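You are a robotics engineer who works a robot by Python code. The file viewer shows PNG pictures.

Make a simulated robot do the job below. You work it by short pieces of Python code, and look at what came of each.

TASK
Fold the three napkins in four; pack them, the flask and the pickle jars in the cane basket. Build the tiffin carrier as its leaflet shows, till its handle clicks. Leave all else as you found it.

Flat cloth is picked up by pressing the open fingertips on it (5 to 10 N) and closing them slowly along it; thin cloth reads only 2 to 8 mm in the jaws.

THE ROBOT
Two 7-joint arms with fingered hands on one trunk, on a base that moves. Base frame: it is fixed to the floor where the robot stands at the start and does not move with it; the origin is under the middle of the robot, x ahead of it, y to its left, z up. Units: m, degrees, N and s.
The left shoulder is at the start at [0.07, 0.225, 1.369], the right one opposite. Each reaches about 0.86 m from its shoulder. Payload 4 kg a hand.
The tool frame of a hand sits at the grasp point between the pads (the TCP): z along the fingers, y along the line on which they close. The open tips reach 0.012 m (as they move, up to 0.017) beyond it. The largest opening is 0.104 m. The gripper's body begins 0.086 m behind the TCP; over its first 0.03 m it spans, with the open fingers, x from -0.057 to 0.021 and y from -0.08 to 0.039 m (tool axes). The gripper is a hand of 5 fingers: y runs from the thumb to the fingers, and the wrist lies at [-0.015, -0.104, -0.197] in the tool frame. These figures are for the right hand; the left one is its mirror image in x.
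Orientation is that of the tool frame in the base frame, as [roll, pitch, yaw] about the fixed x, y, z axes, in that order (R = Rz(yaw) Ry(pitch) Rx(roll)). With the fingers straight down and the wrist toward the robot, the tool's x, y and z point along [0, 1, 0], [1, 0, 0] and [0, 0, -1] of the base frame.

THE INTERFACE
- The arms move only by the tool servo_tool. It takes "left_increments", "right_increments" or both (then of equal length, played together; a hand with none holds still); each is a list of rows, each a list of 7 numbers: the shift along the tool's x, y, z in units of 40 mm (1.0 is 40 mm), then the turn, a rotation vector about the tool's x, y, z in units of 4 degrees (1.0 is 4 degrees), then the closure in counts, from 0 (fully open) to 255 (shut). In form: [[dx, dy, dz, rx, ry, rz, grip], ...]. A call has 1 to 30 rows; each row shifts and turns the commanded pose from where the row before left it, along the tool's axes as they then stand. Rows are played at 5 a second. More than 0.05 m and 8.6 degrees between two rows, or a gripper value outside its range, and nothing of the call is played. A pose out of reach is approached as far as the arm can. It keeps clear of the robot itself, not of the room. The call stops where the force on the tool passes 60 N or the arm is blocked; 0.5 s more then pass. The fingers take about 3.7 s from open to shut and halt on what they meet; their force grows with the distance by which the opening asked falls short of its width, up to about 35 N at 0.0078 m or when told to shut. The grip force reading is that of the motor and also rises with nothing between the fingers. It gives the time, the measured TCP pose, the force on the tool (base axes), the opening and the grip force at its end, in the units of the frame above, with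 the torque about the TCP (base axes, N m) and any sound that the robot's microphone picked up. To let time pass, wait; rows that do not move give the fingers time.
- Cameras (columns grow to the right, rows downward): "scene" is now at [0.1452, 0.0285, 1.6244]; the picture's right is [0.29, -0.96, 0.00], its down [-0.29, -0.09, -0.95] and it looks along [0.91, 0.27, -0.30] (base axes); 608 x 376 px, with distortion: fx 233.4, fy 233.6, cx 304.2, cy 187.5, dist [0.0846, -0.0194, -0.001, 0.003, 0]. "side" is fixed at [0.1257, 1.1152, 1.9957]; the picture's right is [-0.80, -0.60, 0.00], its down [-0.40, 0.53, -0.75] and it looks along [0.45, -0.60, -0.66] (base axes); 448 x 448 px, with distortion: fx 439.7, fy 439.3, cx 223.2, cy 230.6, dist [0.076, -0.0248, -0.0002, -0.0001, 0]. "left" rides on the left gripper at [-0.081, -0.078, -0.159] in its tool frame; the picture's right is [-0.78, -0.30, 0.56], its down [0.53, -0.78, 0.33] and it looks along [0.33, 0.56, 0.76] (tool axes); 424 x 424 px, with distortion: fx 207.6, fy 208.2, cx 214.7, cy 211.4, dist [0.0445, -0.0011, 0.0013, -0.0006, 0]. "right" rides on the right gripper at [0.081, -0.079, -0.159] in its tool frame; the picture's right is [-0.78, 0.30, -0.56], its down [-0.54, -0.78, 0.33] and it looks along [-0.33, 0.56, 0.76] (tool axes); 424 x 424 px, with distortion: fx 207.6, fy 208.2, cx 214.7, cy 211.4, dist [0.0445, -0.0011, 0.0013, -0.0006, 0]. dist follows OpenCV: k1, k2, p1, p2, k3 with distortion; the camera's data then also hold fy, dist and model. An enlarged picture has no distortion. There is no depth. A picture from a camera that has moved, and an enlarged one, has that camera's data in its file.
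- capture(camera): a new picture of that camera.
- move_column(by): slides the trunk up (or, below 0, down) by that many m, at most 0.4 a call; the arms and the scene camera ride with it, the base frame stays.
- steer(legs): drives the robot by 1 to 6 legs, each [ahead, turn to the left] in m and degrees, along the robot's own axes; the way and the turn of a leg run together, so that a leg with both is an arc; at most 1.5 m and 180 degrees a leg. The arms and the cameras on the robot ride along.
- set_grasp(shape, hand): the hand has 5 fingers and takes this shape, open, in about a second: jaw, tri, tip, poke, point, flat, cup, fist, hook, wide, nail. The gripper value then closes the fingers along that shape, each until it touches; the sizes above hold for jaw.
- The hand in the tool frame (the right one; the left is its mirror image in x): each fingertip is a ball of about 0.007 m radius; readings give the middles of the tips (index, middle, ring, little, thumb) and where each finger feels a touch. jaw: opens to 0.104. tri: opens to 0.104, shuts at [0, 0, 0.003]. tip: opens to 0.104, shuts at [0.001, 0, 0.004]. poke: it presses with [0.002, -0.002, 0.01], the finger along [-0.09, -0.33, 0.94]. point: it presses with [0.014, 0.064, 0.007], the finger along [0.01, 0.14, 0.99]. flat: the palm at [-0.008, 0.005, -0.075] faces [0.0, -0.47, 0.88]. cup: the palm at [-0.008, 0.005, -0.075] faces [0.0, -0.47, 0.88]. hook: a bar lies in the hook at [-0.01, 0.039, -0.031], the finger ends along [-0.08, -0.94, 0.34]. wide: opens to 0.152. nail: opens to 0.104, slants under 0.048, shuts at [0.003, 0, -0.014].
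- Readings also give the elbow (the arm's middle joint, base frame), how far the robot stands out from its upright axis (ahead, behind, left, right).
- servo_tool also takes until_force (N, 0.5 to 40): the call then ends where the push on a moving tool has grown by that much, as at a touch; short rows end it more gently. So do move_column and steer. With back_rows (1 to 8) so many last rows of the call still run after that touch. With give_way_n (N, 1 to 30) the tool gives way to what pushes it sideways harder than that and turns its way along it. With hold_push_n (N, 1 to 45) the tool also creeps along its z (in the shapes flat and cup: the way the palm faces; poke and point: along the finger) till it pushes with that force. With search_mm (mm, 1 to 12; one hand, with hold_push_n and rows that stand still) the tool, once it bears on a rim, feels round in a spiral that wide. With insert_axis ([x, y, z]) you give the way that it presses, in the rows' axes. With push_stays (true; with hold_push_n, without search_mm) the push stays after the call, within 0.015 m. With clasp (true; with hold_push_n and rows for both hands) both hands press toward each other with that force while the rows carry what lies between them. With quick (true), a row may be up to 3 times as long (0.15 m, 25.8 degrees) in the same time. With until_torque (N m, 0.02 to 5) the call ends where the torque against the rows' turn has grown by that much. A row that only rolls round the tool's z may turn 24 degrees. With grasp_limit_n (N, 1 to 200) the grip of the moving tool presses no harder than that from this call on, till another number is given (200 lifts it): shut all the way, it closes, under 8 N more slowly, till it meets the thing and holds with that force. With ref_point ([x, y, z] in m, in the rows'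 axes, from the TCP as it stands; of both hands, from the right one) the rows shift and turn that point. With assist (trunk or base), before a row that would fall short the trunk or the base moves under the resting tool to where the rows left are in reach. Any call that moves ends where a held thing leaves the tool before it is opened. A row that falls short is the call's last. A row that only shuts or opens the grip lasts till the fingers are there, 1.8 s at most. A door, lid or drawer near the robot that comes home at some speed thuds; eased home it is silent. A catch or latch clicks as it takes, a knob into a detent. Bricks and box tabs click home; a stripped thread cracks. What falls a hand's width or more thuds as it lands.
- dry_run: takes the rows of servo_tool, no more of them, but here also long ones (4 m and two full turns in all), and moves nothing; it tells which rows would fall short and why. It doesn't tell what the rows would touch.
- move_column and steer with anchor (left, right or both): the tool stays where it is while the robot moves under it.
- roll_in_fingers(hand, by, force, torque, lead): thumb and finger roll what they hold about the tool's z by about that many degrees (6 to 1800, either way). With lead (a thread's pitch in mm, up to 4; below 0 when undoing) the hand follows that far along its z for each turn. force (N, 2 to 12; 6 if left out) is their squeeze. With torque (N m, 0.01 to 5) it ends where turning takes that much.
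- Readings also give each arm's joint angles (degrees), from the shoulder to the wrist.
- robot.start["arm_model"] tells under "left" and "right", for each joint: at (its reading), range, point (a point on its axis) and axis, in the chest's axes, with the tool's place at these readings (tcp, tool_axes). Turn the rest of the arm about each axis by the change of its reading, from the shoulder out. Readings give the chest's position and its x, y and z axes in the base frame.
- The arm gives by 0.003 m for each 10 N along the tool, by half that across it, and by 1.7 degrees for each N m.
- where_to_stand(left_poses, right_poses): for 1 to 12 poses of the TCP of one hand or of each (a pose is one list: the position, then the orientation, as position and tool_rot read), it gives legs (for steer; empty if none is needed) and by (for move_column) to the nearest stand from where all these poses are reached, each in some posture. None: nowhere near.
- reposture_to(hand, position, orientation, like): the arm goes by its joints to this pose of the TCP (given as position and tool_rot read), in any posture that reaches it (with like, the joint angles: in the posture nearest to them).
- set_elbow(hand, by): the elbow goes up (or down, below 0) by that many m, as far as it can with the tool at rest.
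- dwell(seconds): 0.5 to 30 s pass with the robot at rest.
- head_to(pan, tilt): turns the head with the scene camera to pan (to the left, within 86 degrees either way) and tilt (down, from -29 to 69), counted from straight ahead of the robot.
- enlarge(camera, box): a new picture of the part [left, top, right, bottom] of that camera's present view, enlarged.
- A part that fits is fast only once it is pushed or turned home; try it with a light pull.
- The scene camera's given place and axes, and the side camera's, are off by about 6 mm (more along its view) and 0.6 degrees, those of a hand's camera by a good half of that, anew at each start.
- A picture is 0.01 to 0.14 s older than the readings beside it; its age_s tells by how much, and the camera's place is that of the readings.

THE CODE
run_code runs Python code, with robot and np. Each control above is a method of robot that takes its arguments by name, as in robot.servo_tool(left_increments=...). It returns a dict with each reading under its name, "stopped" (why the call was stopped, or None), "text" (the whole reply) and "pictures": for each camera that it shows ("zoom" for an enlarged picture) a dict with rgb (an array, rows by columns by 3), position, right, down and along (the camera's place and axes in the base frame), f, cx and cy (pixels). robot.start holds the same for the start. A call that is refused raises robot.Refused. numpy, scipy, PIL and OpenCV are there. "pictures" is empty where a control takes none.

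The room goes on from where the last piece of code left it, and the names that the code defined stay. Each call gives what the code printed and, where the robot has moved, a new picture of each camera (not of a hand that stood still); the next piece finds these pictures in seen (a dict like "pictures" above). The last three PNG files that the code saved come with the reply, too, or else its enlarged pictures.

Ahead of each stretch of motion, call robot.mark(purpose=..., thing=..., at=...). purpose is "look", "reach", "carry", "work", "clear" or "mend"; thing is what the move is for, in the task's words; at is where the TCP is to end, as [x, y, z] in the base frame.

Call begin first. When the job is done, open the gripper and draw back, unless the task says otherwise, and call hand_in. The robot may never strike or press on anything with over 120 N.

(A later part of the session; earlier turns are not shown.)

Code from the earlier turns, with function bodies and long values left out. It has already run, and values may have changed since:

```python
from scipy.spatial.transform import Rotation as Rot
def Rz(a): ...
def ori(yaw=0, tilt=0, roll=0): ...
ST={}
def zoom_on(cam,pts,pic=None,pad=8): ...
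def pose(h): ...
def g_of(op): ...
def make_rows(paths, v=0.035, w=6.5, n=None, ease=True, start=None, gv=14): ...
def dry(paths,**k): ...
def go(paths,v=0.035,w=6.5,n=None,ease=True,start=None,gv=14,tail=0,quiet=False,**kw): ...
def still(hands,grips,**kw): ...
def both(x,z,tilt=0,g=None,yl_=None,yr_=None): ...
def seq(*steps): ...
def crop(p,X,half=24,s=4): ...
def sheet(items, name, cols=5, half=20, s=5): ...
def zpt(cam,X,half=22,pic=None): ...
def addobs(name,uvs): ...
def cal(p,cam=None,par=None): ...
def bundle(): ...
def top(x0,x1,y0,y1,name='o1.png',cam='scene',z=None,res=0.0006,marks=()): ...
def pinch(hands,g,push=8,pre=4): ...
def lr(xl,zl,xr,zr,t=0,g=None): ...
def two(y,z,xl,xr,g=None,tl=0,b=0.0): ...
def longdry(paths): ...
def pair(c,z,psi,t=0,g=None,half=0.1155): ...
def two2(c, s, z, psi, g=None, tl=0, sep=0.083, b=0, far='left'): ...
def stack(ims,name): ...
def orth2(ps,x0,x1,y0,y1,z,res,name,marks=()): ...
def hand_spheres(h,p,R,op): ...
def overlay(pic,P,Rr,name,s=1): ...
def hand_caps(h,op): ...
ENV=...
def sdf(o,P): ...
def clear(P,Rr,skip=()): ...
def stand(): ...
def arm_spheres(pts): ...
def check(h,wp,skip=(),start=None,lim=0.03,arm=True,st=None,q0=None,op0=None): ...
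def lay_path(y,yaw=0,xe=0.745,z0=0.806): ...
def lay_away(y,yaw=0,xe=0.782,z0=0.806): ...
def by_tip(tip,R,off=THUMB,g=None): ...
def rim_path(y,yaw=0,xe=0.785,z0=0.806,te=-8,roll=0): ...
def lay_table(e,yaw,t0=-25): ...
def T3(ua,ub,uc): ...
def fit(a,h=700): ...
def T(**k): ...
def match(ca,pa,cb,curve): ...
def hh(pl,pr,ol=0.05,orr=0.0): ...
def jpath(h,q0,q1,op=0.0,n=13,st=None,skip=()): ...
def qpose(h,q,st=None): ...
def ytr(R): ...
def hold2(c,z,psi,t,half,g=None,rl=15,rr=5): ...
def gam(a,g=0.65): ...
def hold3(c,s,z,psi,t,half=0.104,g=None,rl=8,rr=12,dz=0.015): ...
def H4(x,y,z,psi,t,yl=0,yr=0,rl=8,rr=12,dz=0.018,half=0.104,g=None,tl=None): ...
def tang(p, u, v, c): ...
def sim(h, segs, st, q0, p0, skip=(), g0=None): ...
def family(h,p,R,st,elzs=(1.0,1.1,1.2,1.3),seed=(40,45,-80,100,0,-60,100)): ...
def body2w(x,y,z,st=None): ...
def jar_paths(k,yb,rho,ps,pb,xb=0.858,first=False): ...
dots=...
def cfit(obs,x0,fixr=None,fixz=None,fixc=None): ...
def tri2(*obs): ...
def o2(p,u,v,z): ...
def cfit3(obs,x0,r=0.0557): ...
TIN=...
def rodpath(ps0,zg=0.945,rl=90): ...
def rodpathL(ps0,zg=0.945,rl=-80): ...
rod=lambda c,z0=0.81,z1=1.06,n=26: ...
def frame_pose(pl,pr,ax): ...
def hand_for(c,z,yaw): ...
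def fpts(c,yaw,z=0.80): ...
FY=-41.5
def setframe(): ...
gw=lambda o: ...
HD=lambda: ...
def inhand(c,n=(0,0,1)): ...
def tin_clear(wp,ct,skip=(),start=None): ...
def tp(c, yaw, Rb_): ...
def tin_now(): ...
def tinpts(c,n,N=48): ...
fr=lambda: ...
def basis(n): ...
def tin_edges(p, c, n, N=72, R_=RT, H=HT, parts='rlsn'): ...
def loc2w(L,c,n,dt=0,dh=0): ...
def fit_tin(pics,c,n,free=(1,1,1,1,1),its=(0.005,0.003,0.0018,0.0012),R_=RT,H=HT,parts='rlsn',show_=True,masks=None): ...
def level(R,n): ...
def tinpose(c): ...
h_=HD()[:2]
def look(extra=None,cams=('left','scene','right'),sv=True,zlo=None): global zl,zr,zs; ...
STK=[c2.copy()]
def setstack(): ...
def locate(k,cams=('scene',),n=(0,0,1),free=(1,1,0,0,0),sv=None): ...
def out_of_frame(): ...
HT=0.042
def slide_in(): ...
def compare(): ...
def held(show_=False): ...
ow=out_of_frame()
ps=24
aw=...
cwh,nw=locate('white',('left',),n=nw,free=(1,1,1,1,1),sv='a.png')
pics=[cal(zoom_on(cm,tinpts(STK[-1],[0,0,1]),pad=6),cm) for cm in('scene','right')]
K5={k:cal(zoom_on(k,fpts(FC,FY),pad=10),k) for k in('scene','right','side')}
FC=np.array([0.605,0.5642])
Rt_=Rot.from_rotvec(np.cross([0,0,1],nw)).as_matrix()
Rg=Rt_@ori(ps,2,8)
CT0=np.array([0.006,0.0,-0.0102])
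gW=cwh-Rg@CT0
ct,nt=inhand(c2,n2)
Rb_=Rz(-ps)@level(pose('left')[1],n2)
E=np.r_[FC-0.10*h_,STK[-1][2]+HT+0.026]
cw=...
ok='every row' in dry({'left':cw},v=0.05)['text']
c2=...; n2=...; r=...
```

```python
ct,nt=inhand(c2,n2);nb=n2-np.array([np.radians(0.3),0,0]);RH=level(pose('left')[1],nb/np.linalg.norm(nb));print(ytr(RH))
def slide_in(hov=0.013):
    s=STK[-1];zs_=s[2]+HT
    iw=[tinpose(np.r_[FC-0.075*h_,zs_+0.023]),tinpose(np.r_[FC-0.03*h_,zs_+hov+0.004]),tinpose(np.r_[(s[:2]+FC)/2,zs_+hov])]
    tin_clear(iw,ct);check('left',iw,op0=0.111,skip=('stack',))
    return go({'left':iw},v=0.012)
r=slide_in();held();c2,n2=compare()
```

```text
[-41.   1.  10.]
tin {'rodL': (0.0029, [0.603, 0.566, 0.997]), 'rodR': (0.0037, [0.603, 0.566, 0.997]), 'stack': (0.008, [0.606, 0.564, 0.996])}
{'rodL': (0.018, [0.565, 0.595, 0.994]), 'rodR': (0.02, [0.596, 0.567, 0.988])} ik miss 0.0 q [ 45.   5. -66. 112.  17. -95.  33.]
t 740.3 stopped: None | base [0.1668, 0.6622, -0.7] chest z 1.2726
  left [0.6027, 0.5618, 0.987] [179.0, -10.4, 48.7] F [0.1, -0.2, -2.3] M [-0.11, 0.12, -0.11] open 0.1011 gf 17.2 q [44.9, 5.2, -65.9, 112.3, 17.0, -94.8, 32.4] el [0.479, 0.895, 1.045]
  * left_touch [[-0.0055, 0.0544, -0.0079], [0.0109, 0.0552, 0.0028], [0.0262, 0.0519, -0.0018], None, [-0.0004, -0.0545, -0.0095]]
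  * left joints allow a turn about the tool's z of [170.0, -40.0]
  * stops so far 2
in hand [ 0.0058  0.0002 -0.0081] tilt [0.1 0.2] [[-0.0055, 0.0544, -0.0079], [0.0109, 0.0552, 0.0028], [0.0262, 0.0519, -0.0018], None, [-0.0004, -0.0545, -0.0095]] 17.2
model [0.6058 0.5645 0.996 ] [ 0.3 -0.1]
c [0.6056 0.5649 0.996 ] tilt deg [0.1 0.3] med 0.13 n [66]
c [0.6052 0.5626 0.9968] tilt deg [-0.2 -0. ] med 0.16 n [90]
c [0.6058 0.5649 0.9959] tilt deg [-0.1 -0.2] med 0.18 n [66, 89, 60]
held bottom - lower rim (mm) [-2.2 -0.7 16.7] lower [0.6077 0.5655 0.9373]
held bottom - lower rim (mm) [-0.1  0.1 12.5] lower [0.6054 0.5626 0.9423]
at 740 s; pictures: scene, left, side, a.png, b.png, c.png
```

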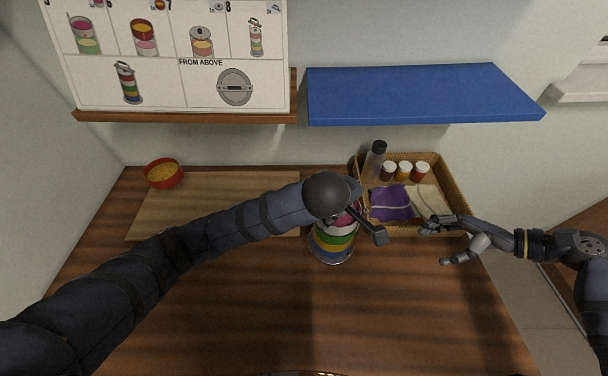

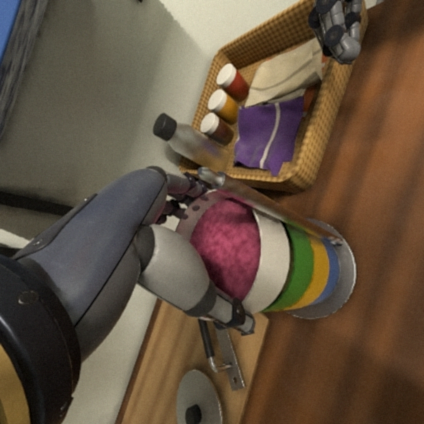

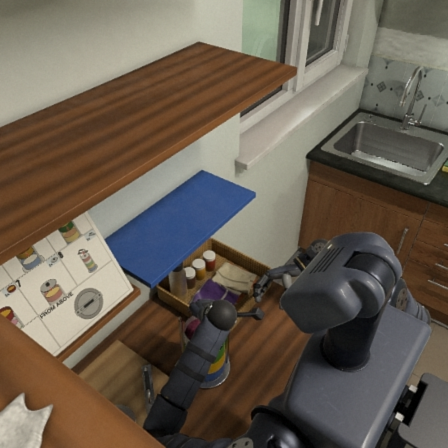

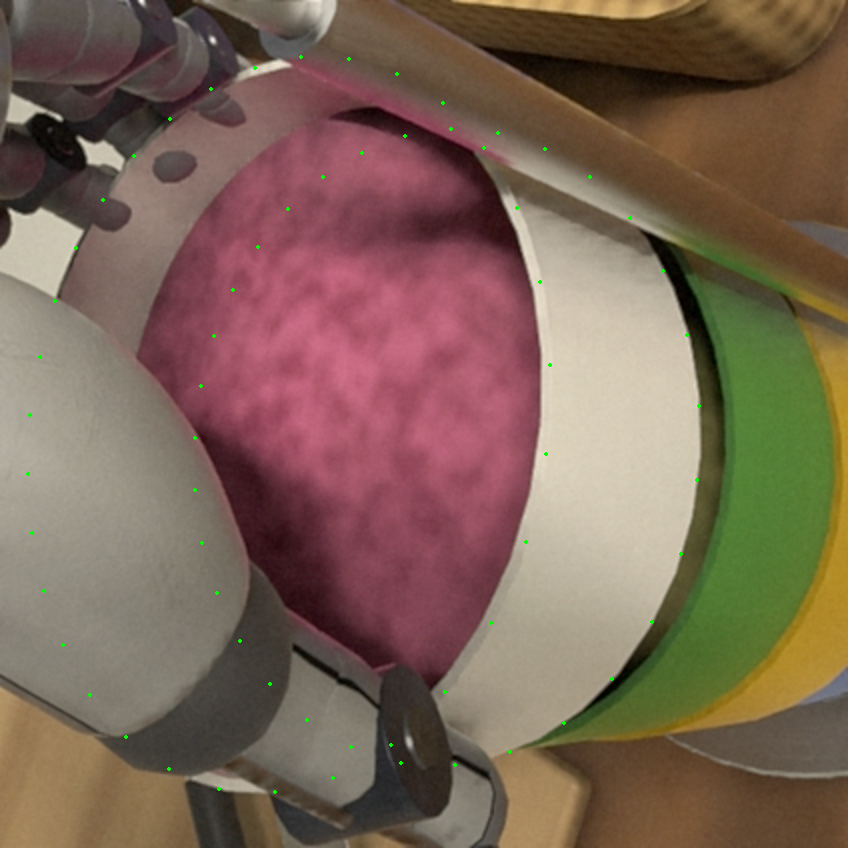

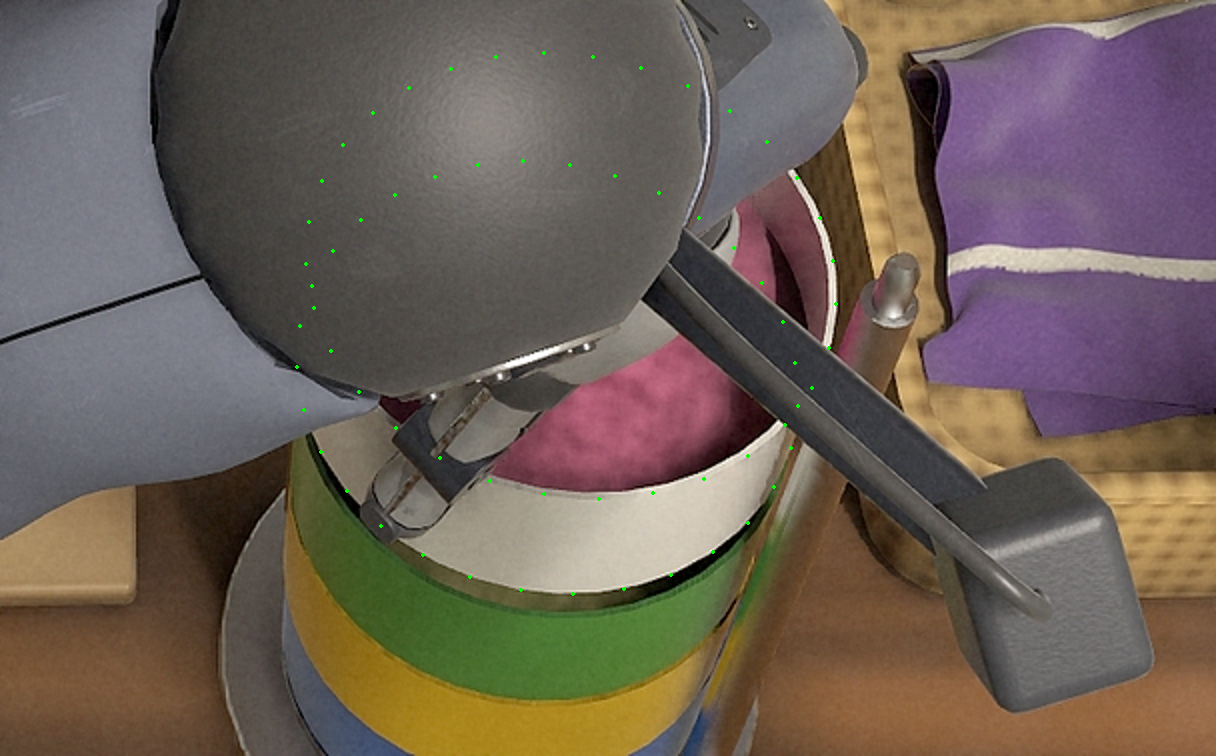

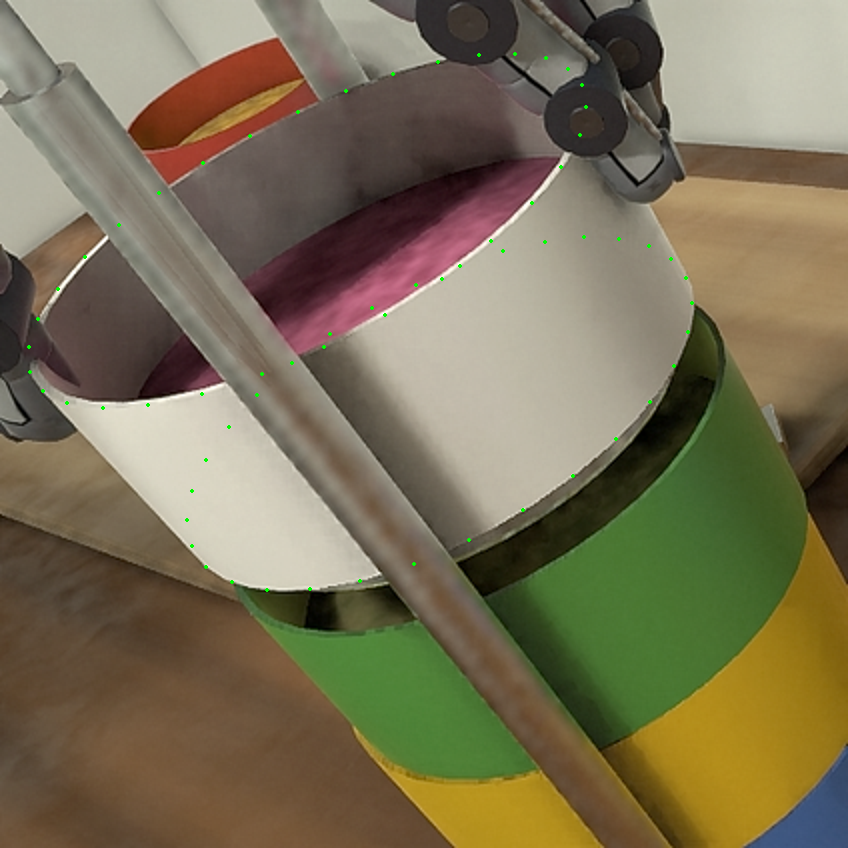

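```python
ct,nt=inhand(c2,n2);RH=pose('left')[1]
tg=np.array([0.6054,0.5649]);zs_=STK[-1][2]+HT
r=go({'left':[tinpose(np.r_[tg,zs_+0.004]),tinpose(np.r_[tg,zs_-0.004])]},v=0.0035,ease=False,until_force=6)
c2,n2=compare()
```

```text
t 742.1 stopped: stopped in row 5 (left hand): the force on the tool changed by as much as was asked; the commanded pose now lies on the row's line, as far along as the tool got | base [0.1669, 0.6622, -0.7] chest z 1.2726
  left [0.602, 0.5613, 0.9743] [178.9, -10.3, 48.7] F [0.4, -0.3, -1.7] M [0.0, 0.16, -0.1] open 0.1004 gf 16.9 q [43.7, 5.7, -66.8, 111.6, 15.8, -93.1, 32.5] el [0.474, 0.898, 1.039]
  * left_touch [[-0.0056, 0.054, -0.0089], [0.0105, 0.0546, 0.0035], [0.0251, 0.0531, -0.001], None, [0.0006, -0.0546, -0.01]]
  * left joints allow a turn about the tool's z of [170.0, -40.0]
  * stops so far 2
  * stopped in row 5 (left hand) the force on the tool changed by as much as was asked; the commanded pose now lies on the row's line, as far along as the tool got
model [0.6051 0.5645 0.9832] [-0.1 -0. ]
c [0.6056 0.5646 0.9828] tilt deg [0.7 0.3] med 0.13 n [63]
c [0.6049 0.5627 0.9841] tilt deg [0.4 0. ] med 0.21 n [91]
c [0.6055 0.5644 0.9833] tilt deg [ 0.5 -0. ] med 0.19 n [59, 90, 55]
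held bottom - lower rim (mm) [-3.2 -1.7  9.4] lower [0.6083 0.566  0.9315]
held bottom - lower rim (mm) [-1.4 -1.8  1.7] lower [0.606  0.5644 0.9405]
at 742 s; pictures: scene, left, side, a.png, b.png, c.png
```

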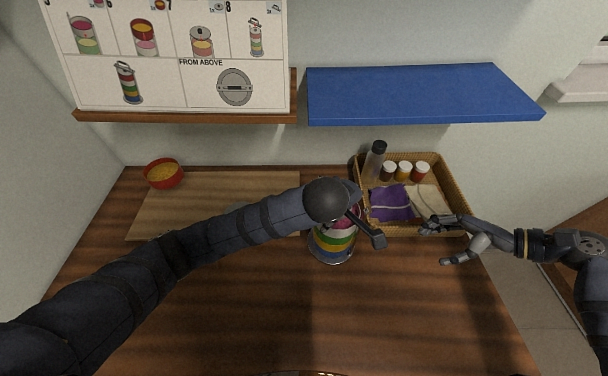

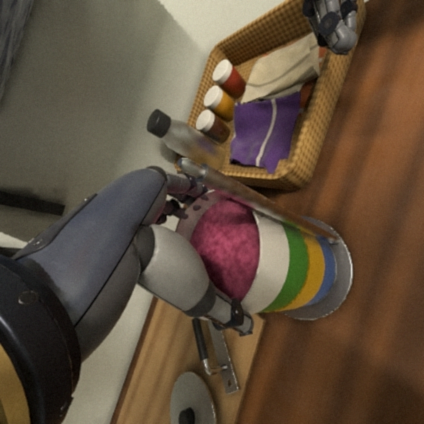

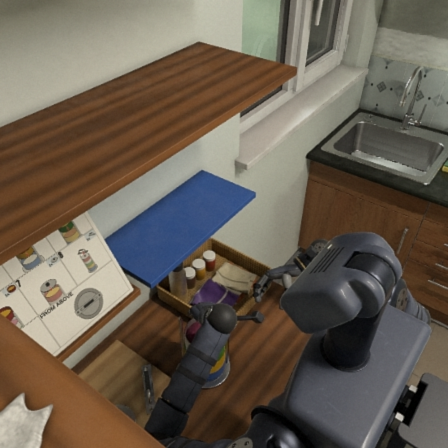

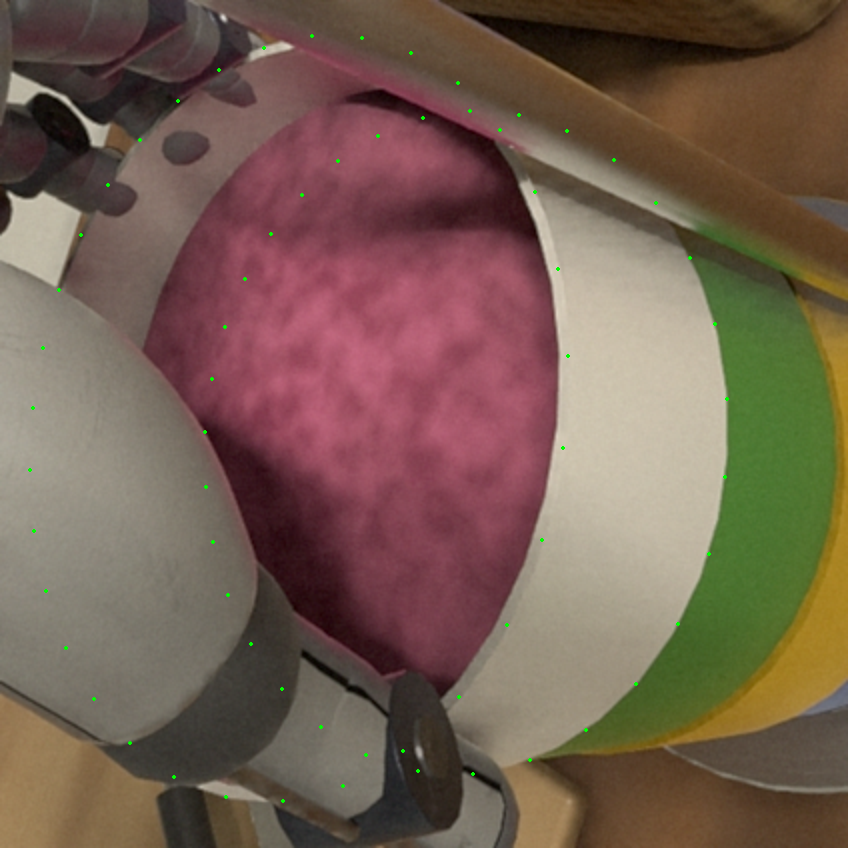

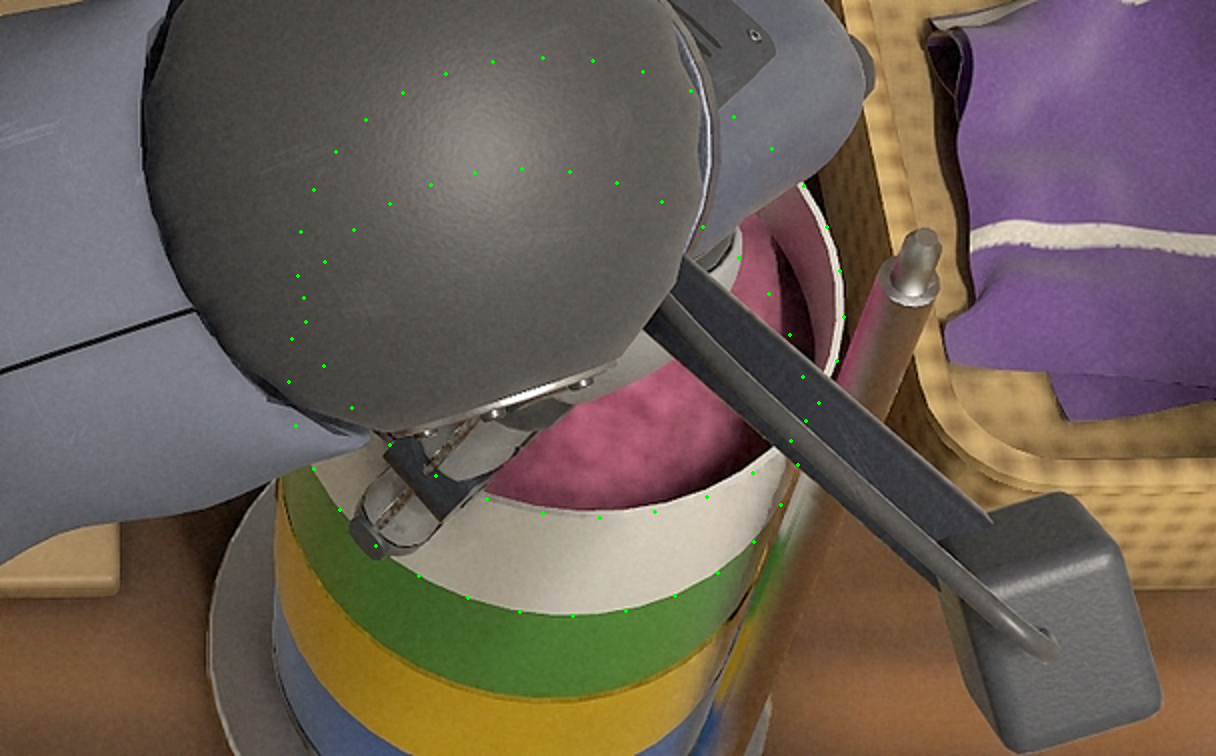

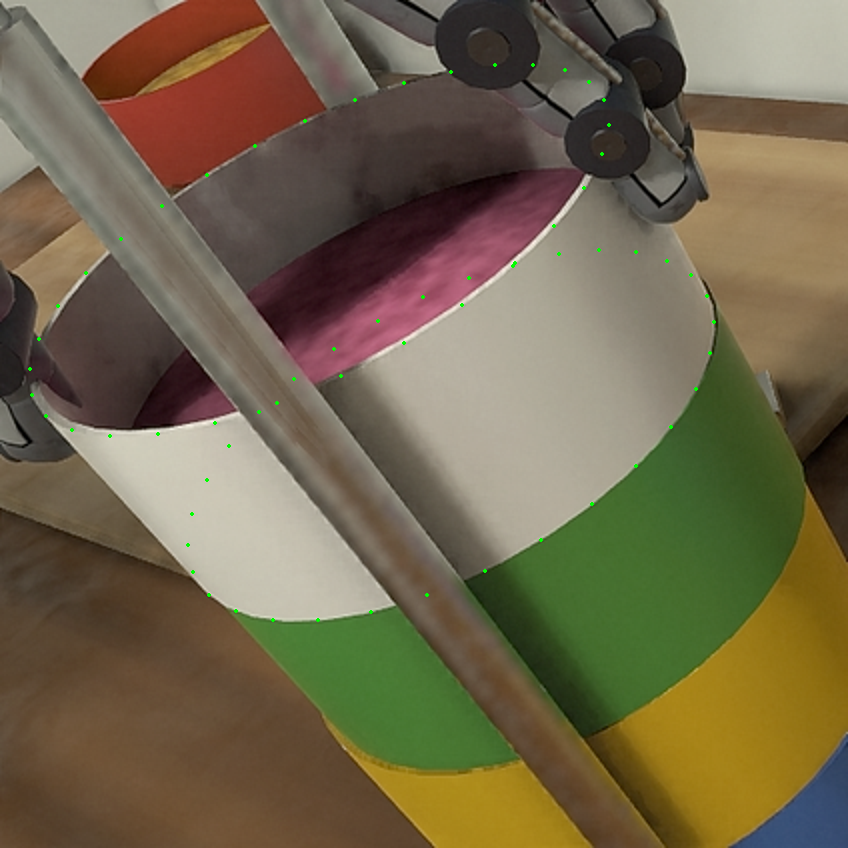

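```python
robot.mark(purpose='clear',thing='white tin',at=(pose('left')[0]+[0,0,0.03]).tolist())
r=still('left',[gw(0.118),gw(0.130)],grasp_limit_n=200)
c2,n2=look(tinpts(STK[-1],[0,0,1]),sv=False);STK.append(c2.copy());setstack()
TIN['red'][2]=0.8584
cr,_=locate('red',('scene',),sv='a.png');TIN['red']=cr
ow=out_of_frame();ow[2]=(ow[2][0]-[0,0,0.022]+0.012*HD(),ow[2][1])
for ps in(10,25):
    Rg=ori(ps,2,8);gR=cr-Rg@CT0
    aw=[(np.array([0.60,0.78,0.975]),ori(-28,2,8)),(np.array([0.70,0.98,0.905]),ori(ps-15,2,8)),(gR+[-0.04,-0.035,0.034],Rg),(gR+[0,0,0.022],Rg)]
    ct=CT0;Rb_=ori(0,2,8);E=np.r_[FC-0.09*h_,STK[-1][2]+HT+0.024]
    cw=[tp(cr+[-0.006,-0.003,0.02],ps,Rb_),tp([0.79,1.07,0.89],ps-5,Rb_),tp([0.68,0.95,0.915],-8,Rb_),tp([0.595,0.79,0.975],-28,Rb_),tp([0.555,0.70,1.03],-39,Rb_),tp(E,FY,Rb_),tp(np.r_[FC,E[2]-0.01],FY,Rb_)]
    best,worst,qs,pp,q=sim('left',[(ow,0.13,('stack',)),(aw[:1],0.13,()),(aw[1:]+[(gR,Rg)],0.13,('tred',))]+[([w],0.111,('tred',)) for w in cw],stand(),ST['left_joint angles'],pose('left'))
    print(ps,{k:v for k,v in best.items() if v[0]<0.04},worst);print(np.array(qs))
    tin_clear(cw,ct,start=(gR,Rg),skip=('tred','board','table'))
    d=dry({'left':ow+aw+[(gR,Rg)]},v=0.06)
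```

```text
t 744.0 stopped: None | base [0.1669, 0.6622, -0.7] chest z 1.2726
  left [0.6021, 0.5622, 0.9742] [178.9, -10.4, 48.7] F [0.6, -0.5, -0.1] M [0.05, 0.17, -0.09] open 0.1305 gf 0.1 q [43.7, 5.8, -66.8, 111.7, 15.8, -93.1, 32.5] el [0.474, 0.899, 1.039]
  * left_mean force [0.46, -0.42, -0.1]
  * right_mean force [-2.01, 2.09, 0.47]
  * left joints allow a turn about the tool's z of [170.0, -40.0]
  * stops so far 2
model [0.6052 0.5653 0.9831] [-0.2 -0.1]
c [0.6045 0.5655 0.9837] tilt deg [0.5 0.1] med 0.11 n [72]
c [0.6043 0.5639 0.984 ] tilt deg [0.4 0.1] med 0.13 n [102]
c [0.6048 0.5655 0.9834] tilt deg [ 0.4 -0.1] med 0.17 n [72, 101, 55]
c [0.8571 1.133  0.8584] tilt deg [0. 0.] med 0.48 n [109]
10 {'wall': (0.012, [0.86, 1.13, 0.86]), 'leafshelf': (0.033, [0.81, 1.09, 0.88]), 'rodL': (0.016, [0.56, 0.6, 1.03]), 'rodR': (0.022, [0.6, 0.56, 0.99]), 'board': (0.031, [0.86, 1.13, 0.85]), 'br1.12': (0.032, [0.85, 1.12, 0.88]), 'arm:leafshelf': (0.033, [0.81, 1.09, 0.88]), 'arm:br1.12': (0.032, [0.85, 1.12, 0.88]), 'stack': (0.011, [0.55, 0.66, 1.0])} 1.3535013558163657e-05
[[  40.   13.  -67.  132.   16. -105.   36.]
 [  32.   42.  -50.  135.   25.  -87.   35.]
 [  46.   38.  -40.   49.   36.  -45.   15.]
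 [  45.   41.  -39.   55.   35.  -49.   17.]
 [  34.   49.  -38.   82.   32.  -56.   28.]
 [  22.   56.  -40.  115.   26.  -65.   39.]
 [  29.   43.  -50.  135.   24.  -85.   35.]
 [  39.   27.  -56.  139.   26. -100.   34.]
 [  45.   11.  -63.  134.   23. -108.   38.]
 [  49.    4.  -63.  115.   22.  -98.   33.]]
tin {'rodL': (0.0039, [0.605, 0.564, 1.039]), 'rodR': (0.0004, [0.592, 0.57, 1.042]), 'stack': (0.009, [0.605, 0.564, 1.039])}
21 rows: every row is in reach
left fingertips at the last pose, as now bent (base frame): [[0.931, 1.133, 0.856], [0.928, 1.15, 0.856], [0.925, 1.166, 0.863], [0.917, 1.177, 0.882], [0.787, 1.114, 0.852]]
25 {'wall': (0.015, [0.86, 1.13, 0.85]), 'leafshelf': (0.032, [0.82, 1.09, 0.88]), 'rodL': (0.016, [0.56, 0.6, 1.03]), 'rodR': (0.022, [0.6, 0.56, 0.99]), 'board': (0.031, [0.86, 1.13, 0.85]), 'br1.12': (0.039, [0.85, 1.12, 0.88]), 'arm:leafshelf': (0.032, [0.82, 1.09, 0.88]), 'arm:br1.12': (0.039, [0.85, 1.12, 0.88]), 'stack': (0.011, [0.55, 0.66, 1.0])} 1.2826830886896352e-05
[[  40.   13.  -67.  132.   16. -105.   36.]
 [  32.   42.  -50.  135.   25.  -87.   35.]
 [  47.   34.  -38.   48.   22.  -52.   34.]
 [  46.   37.  -38.   54.   22.  -56.   35.]
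 [  34.   44.  -37.   82.   21.  -66.   44.]
 [  22.   56.  -40.  115.   26.  -65.   39.]
 [  29.   43.  -50.  135.   24.  -84.   36.]
 [  39.   27.  -56.  139.   26. -100.   35.]
 [  45.   12.  -63.  134.   23. -108.   38.]
 [  49.    5.  -63.  115.   23.  -98.   34.]]
tin {'rodL': (0.0039, [0.605, 0.564, 1.039]), 'rodR': (0.0004, [0.592, 0.57, 1.042]), 'stack': (0.009, [0.605, 0.564, 1.039])}
24 rows: every row is in reach
left fingertips at the last pose, as now bent (base frame): [[0.928, 1.152, 0.856], [0.921, 1.168, 0.856], [0.914, 1.182, 0.862], [0.903, 1.191, 0.882], [0.794, 1.097, 0.851]]
at 744 s; pictures: scene, left, side, a.png
```

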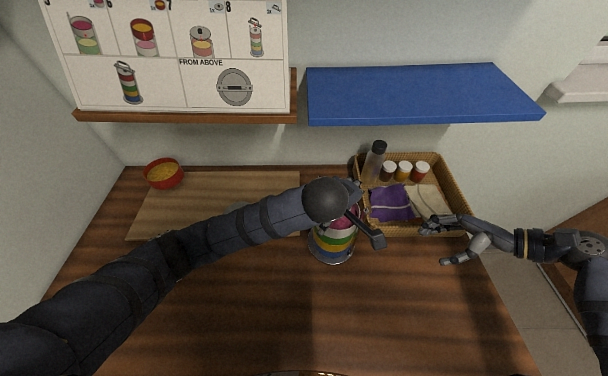

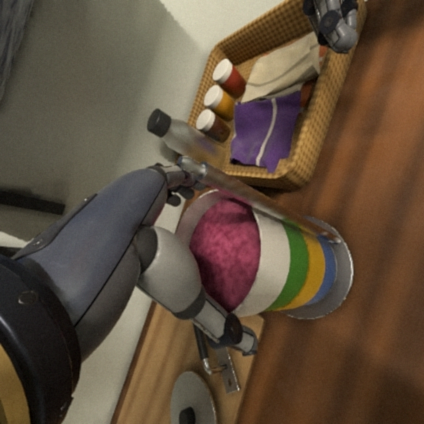

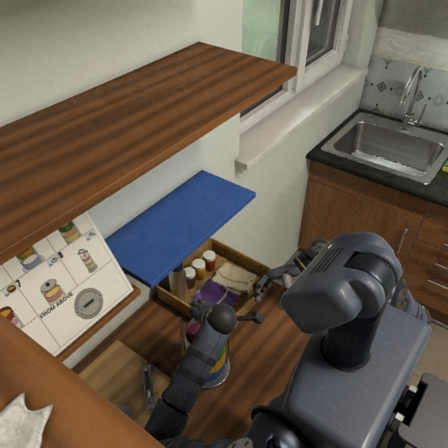

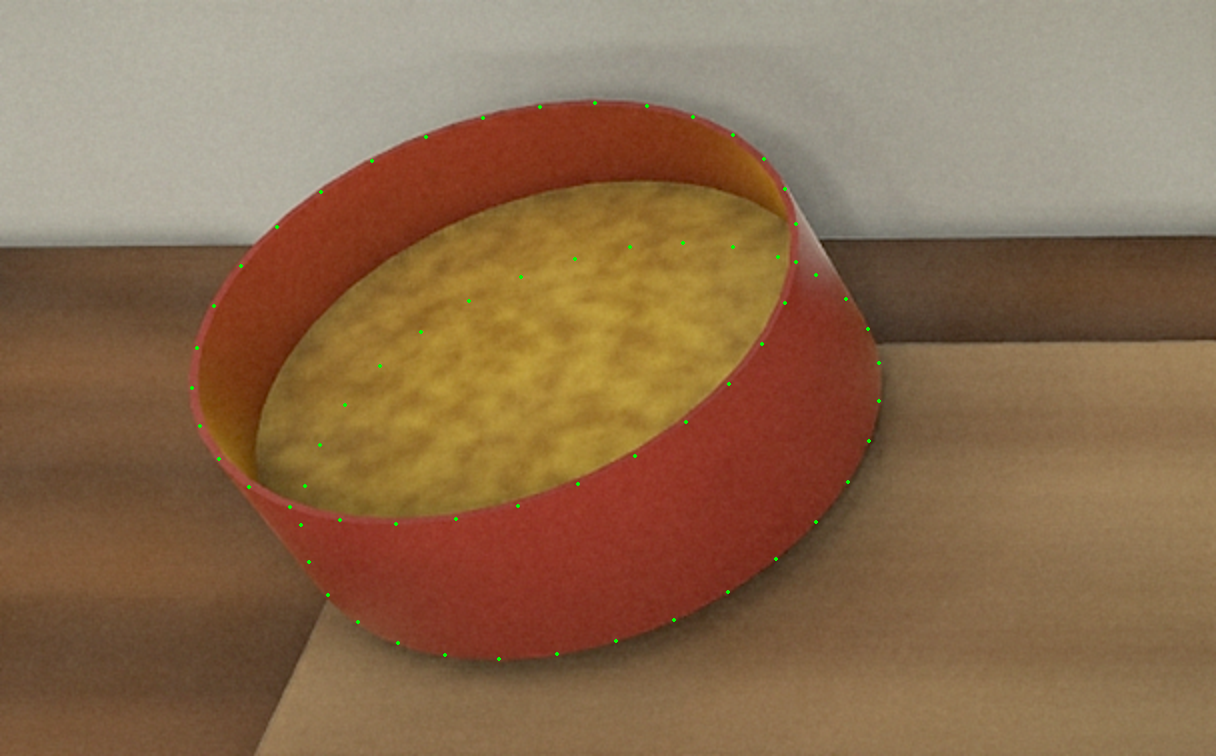

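```python
ps=20;Rg=ori(ps,2,8);gR=cr-Rg@CT0
aw=[(np.array([0.555,0.70,1.003]),ori(-37,2,9)),(np.array([0.61,0.80,0.972]),ori(-25,2,8)),(np.array([0.70,0.98,0.905]),ori(ps-15,2,8)),(gR+[-0.04,-0.035,0.034],Rg),(gR+[-0.002,0,0.022],Rg)]
check('left',ow+aw,op0=0.13)
if 'every row' in dry({'left':ow+aw},v=0.06)['text']:
    r=go({'left':ow},v=0.02,quiet=True)
    robot.mark(purpose='reach',thing='red tin of the tiffin carrier',at=gR.tolist())
    if not r['stopped']: r=go({'left':aw},v=0.037)
    cr,nr=locate('red',('left',),free=(1,1,1,1,1),sv='a.png')
    pics=[cal(zoom_on(cm,tinpts(STK[-1],[0,0,1]),pad=6),cm) for cm in('scene','right')]
    for p in pics: fit_tin([p],STK[-1],[0,0,1],free=(1,1,1,0,0))
    c_,n_=fit_tin(pics,STK[-1],[0,0,1])
```

```text
{'wall': (0.015, [0.857, 1.129, 0.869]), 'rodL': (0.02, [0.546, 0.606, 1.005]), 'rodR': (0.021, [0.602, 0.562, 0.987]), 'tred': (0.015, [0.85, 1.122, 0.872]), 'stack': (0.01, [0.602, 0.562, 0.987])} ik miss 0.0 q [ 46.  37. -37.  53.  26. -53.  28.]
21 rows: every row is in reach
left fingertips at the last pose, as now bent (base frame): [[0.928, 1.146, 0.878], [0.922, 1.162, 0.878], [0.916, 1.177, 0.885], [0.906, 1.186, 0.904], [0.789, 1.103, 0.874]]
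t 750.5 stopped: None | base [0.1668, 0.6622, -0.7] chest z 1.2736
  left [0.8571, 1.1285, 0.8709] [178.0, -8.2, 109.8] F [-4.3, -1.2, -0.7] M [-0.13, -0.22, -0.04] open 0.1301 gf 0.0 q [49.2, 39.8, -46.0, 53.0, 30.4, -51.6, 31.8] el [0.45, 1.084, 1.112]
  * left_touch [[-0.0096, 0.0772, -0.0078], [0.008, 0.0828, -0.0197], None, None, None]
  * left joints allow a turn about the tool's z of [50.0, -60.0]
  * stops so far 2
c [0.8574 1.1332 0.8592] tilt deg [0.3 0.6] med 0.08 n [86]
c [0.6039 0.566  0.9855] tilt deg [0. 0.] med 0.11 n [113]
c [0.6044 0.5643 0.9838] tilt deg [0. 0.] med 0.14 n [102]
c [0.605  0.5656 0.9833] tilt deg [ 0.3 -0.1] med 0.25 n [113, 101]
at 750 s; pictures: scene, left, side, a.png
```

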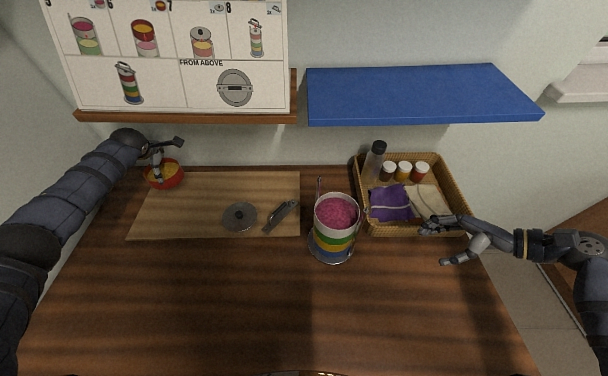

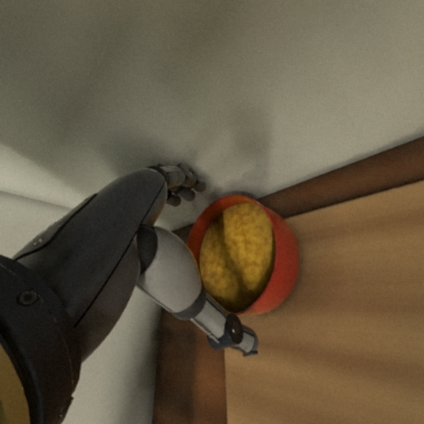

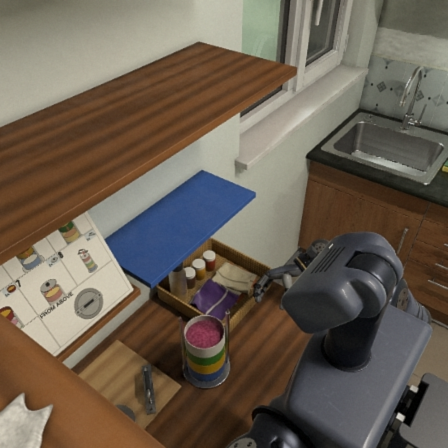

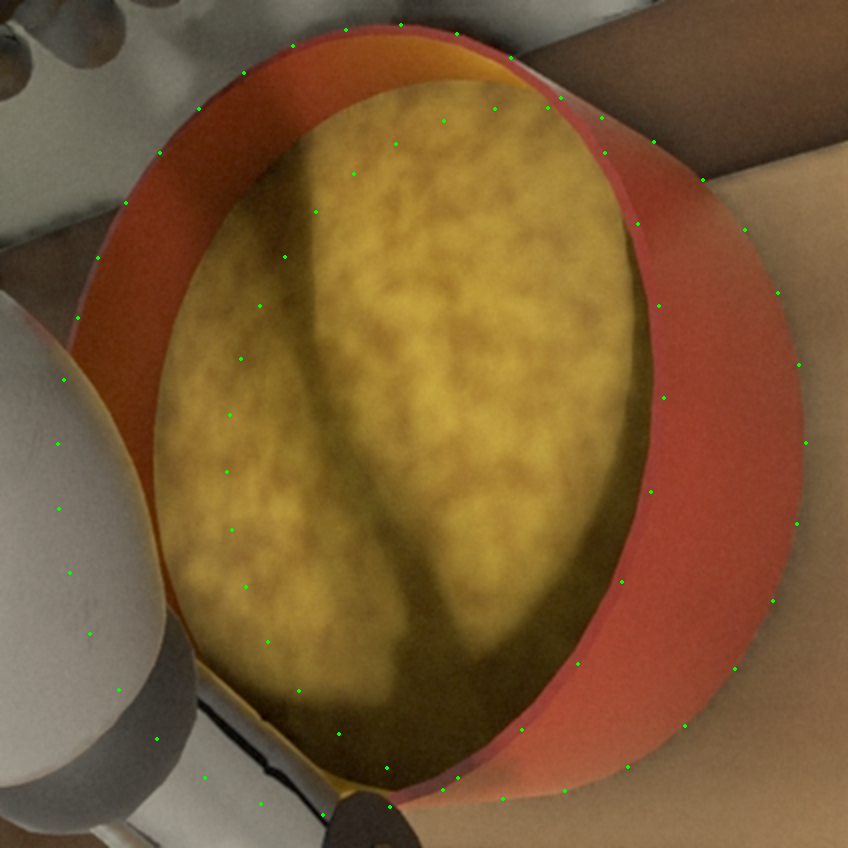

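```python
ENV['wall']=('b',[0.93,-1,0],[1.2,2,2.5])
STK[-1]=np.array([0.6049,0.5655,0.9834]);setstack()
TIN['red']=cr;ps=36;Rg=ori(ps,2,8);gR=cr-Rg@CT0
wp=[(gR+[-0.002,0,0.019],ori(33,2,8),gw(0.125)),(gR,Rg,gw(0.125))]
check('left',wp,op0=0.125,skip=('tred',))
r=go({'left':wp},v=0.012,w=5)
if not r['stopped']:
    r=still('left',[gw(0.095)]*3,grasp_limit_n=17);print(ST['left_fingertips'])
    c2,n2=locate('red',('left',),free=(1,1,1,1,1),sv='a.png')
    ct,nt=inhand(c2,n2);print(ct)
```

```text
{'wall': (-0.002, [0.857, 1.129, 0.871])} ik miss 0.0 q [ 52.  33. -47.  43.  20. -56.  49.]
t 752.3 stopped: None | base [0.1668, 0.6622, -0.7] chest z 1.2736
  left [0.8616, 1.1299, 0.8476] [178.0, -7.7, 126.0] F [1.0, -0.8, 1.3] M [0.04, 0.24, 0.13] open 0.1239 gf 0.0 q [51.4, 32.6, -45.6, 43.3, 19.2, -56.0, 48.7] el [0.474, 1.05, 1.106]
  * left joints allow a turn about the tool's z of [50.0, -30.0]
  * stops so far 2
t 753.9 stopped: None | base [0.1668, 0.6622, -0.7] chest z 1.2736
  left [0.8616, 1.1292, 0.8487] [177.7, -7.6, 126.0] F [0.4, -1.0, 2.0] M [0.13, 0.16, 0.13] open 0.1112 gf 17.2 q [51.3, 32.7, -45.6, 43.6, 19.0, -56.0, 49.0] el [0.473, 1.05, 1.106]
  * left_mean force [0.95, -0.7, 1.53]
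  * left_touch [[-0.0067, 0.0543, -0.0091], [0.0116, 0.0561, 0.0016], [0.026, 0.0523, -0.0016], None, [0.0008, -0.0557, -0.0039]]
  * right_mean force [-0.9, 1.41, -0.87]
  * left joints allow a turn about the tool's z of [50.0, -30.0]
  * stops so far 2
[[-0.0063, 0.0606, 0.0008], [0.0105, 0.061, 0.0017], [0.0286, 0.0564, 0.0014], [0.0428, 0.0561, -0.0188], [0.0, -0.062, 0.0006]]
c [0.8586 1.1351 0.859 ] tilt deg [0.6 0.6] med 0.12 n [75]
[ 0.0079  0.0014 -0.0093]
at 754 s; pictures: scene, left, side, a.png
```

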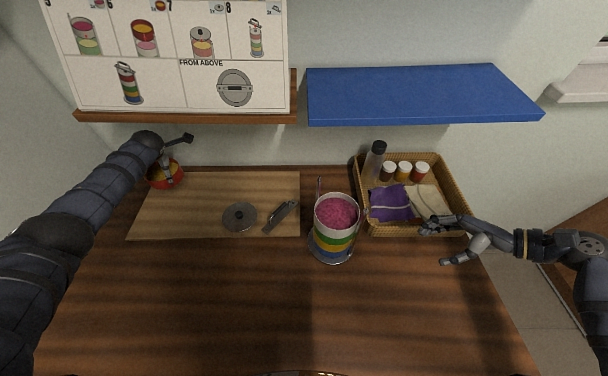

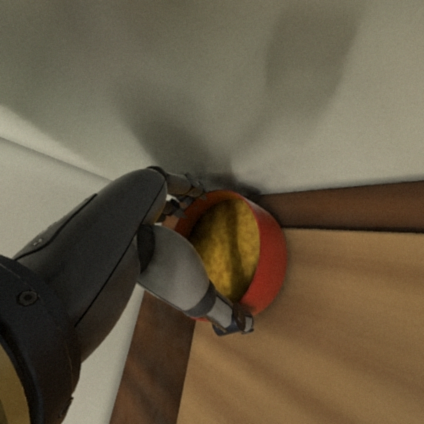

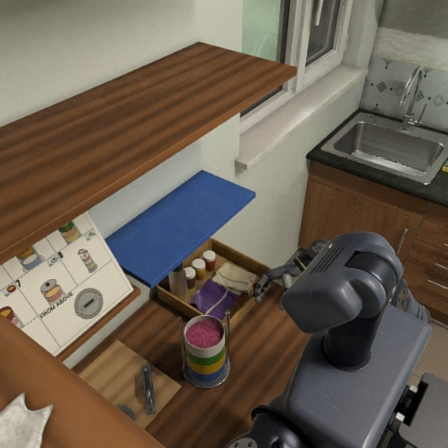

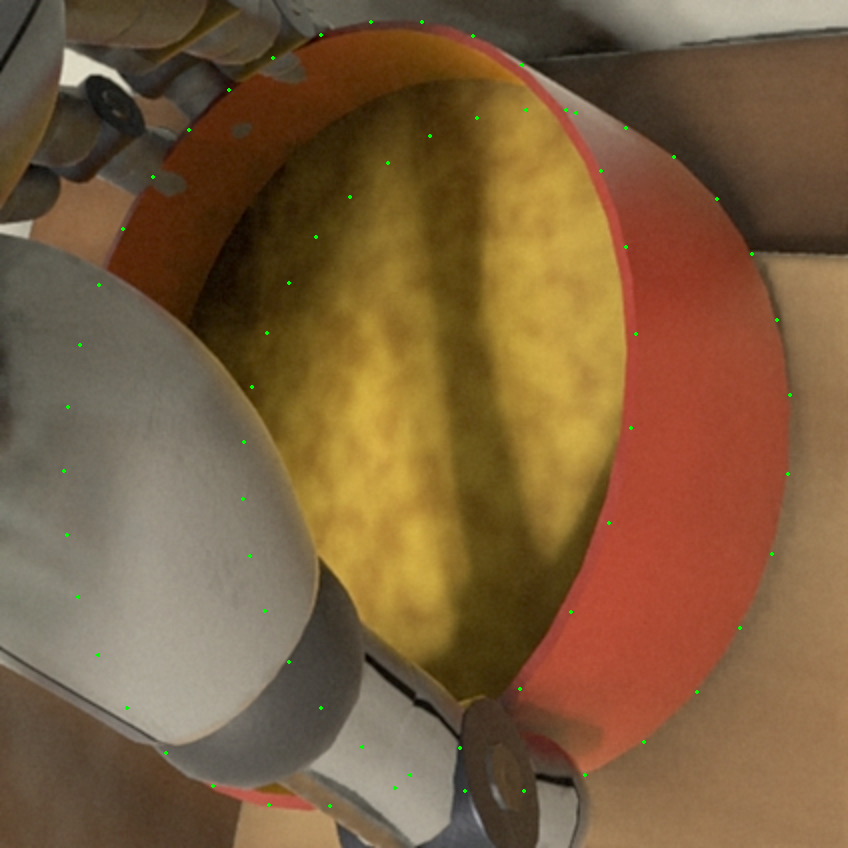

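```python
ENV.pop('tred');Rb_=Rz(-ps)@pose('left')[1]
E=np.r_[FC-0.092*h_,STK[-1][2]+HT+0.024]
cw=[tp(c2+[-0.010,-0.003,0.02],ps,Rb_),tp([0.79,1.07,0.888],24,Rb_),tp([0.68,0.95,0.91],-2,Rb_),tp([0.595,0.79,0.965],-26,Rb_),tp([0.552,0.705,1.028],-38,Rb_),tp(E,FY,Rb_)]
tin_clear(cw,ct,skip=('board','table'));check('left',cw,op0=0.111)
RH=Rz(FY)@Rb_
ok='every row' in dry({'left':cw+[tinpose(np.r_[FC,E[2]-0.01]),tinpose(np.r_[FC,E[2]-0.028])]},v=0.05)['text']
robot.mark(purpose='carry',thing='red tin onto the white tin',at=tp(np.r_[FC,STK[-1][2]+HT],FY,Rb_)[0].tolist())
if ok:
  r=go({'left':cw[:1]},v=0.009,w=3,quiet=True)
  if not r['stopped'] and held():
    r=go({'left':cw[1:]},v=0.024,w=4)
    held();c2,n2=look(tinpts(STK[-1],[0,0,1]))
```

```text
tin {'wall': (0.0171, [0.857, 1.135, 0.863]), 'stack': (0.0142, [0.54, 0.656, 1.044])}
{'wall': (0.005, [0.858, 1.128, 0.86])} ik miss 0.0 q [  49.   14.  -66.  134.   26. -106.   43.]
24 rows: every row is in reach
left fingertips at the last pose, as now bent (base frame): [[0.644, 0.515, 1.012], [0.656, 0.527, 1.013], [0.664, 0.543, 1.016], [0.67, 0.553, 1.038], [0.557, 0.6, 1.01]]
in hand [ 0.008   0.0018 -0.0084] tilt [0.5 0.9] [[-0.0074, 0.0542, -0.008], [0.0109, 0.0562, 0.002], [0.0253, 0.051, -0.0013], None, [0.0017, -0.0548, -0.004]] 16.6
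t 761.5 stopped: None | base [0.1668, 0.6622, -0.7] chest z 1.2728
  left [0.5319, 0.6193, 1.039] [178.1, -7.5, 48.9] F [1.3, 0.7, -1.8] M [0.04, 0.55, -0.12] open 0.1113 gf 17.2 q [50.0, 13.7, -67.0, 134.0, 26.6, -105.9, 44.7] el [0.494, 0.944, 1.07]
  * left_touch [[-0.0057, 0.0535, -0.0082], [0.0118, 0.0562, 0.0022], [0.0262, 0.0526, -0.0014], None, [0.0015, -0.0565, -0.0043]]
  * left joints allow a turn about the tool's z of [240.0, -20.0]
  * stops so far 2
in hand [ 0.0077  0.0003 -0.0088] tilt [ 1.1 -0.1] [[-0.0057, 0.0535, -0.0082], [0.0118, 0.0562, 0.0022], [0.0262, 0.0526, -0.0014], None, [0.0015, -0.0565, -0.0043]] 17.2
model [0.5371 0.6236 1.0493] [ 1.1 -0.6]
c [0.5361 0.6242 1.0488] tilt deg [ 1. -0.] med 0.15 n [73]
c [0.5365 0.6199 1.0501] tilt deg [ 0.6 -0. ] med 0.1 n [60]
c [0.5361 0.624  1.0492] tilt deg [ 1.  -0.7] med 0.12 n [71, 49, 47]
at 761 s; pictures: scene, left, side, a.png, b.png, c.png
```

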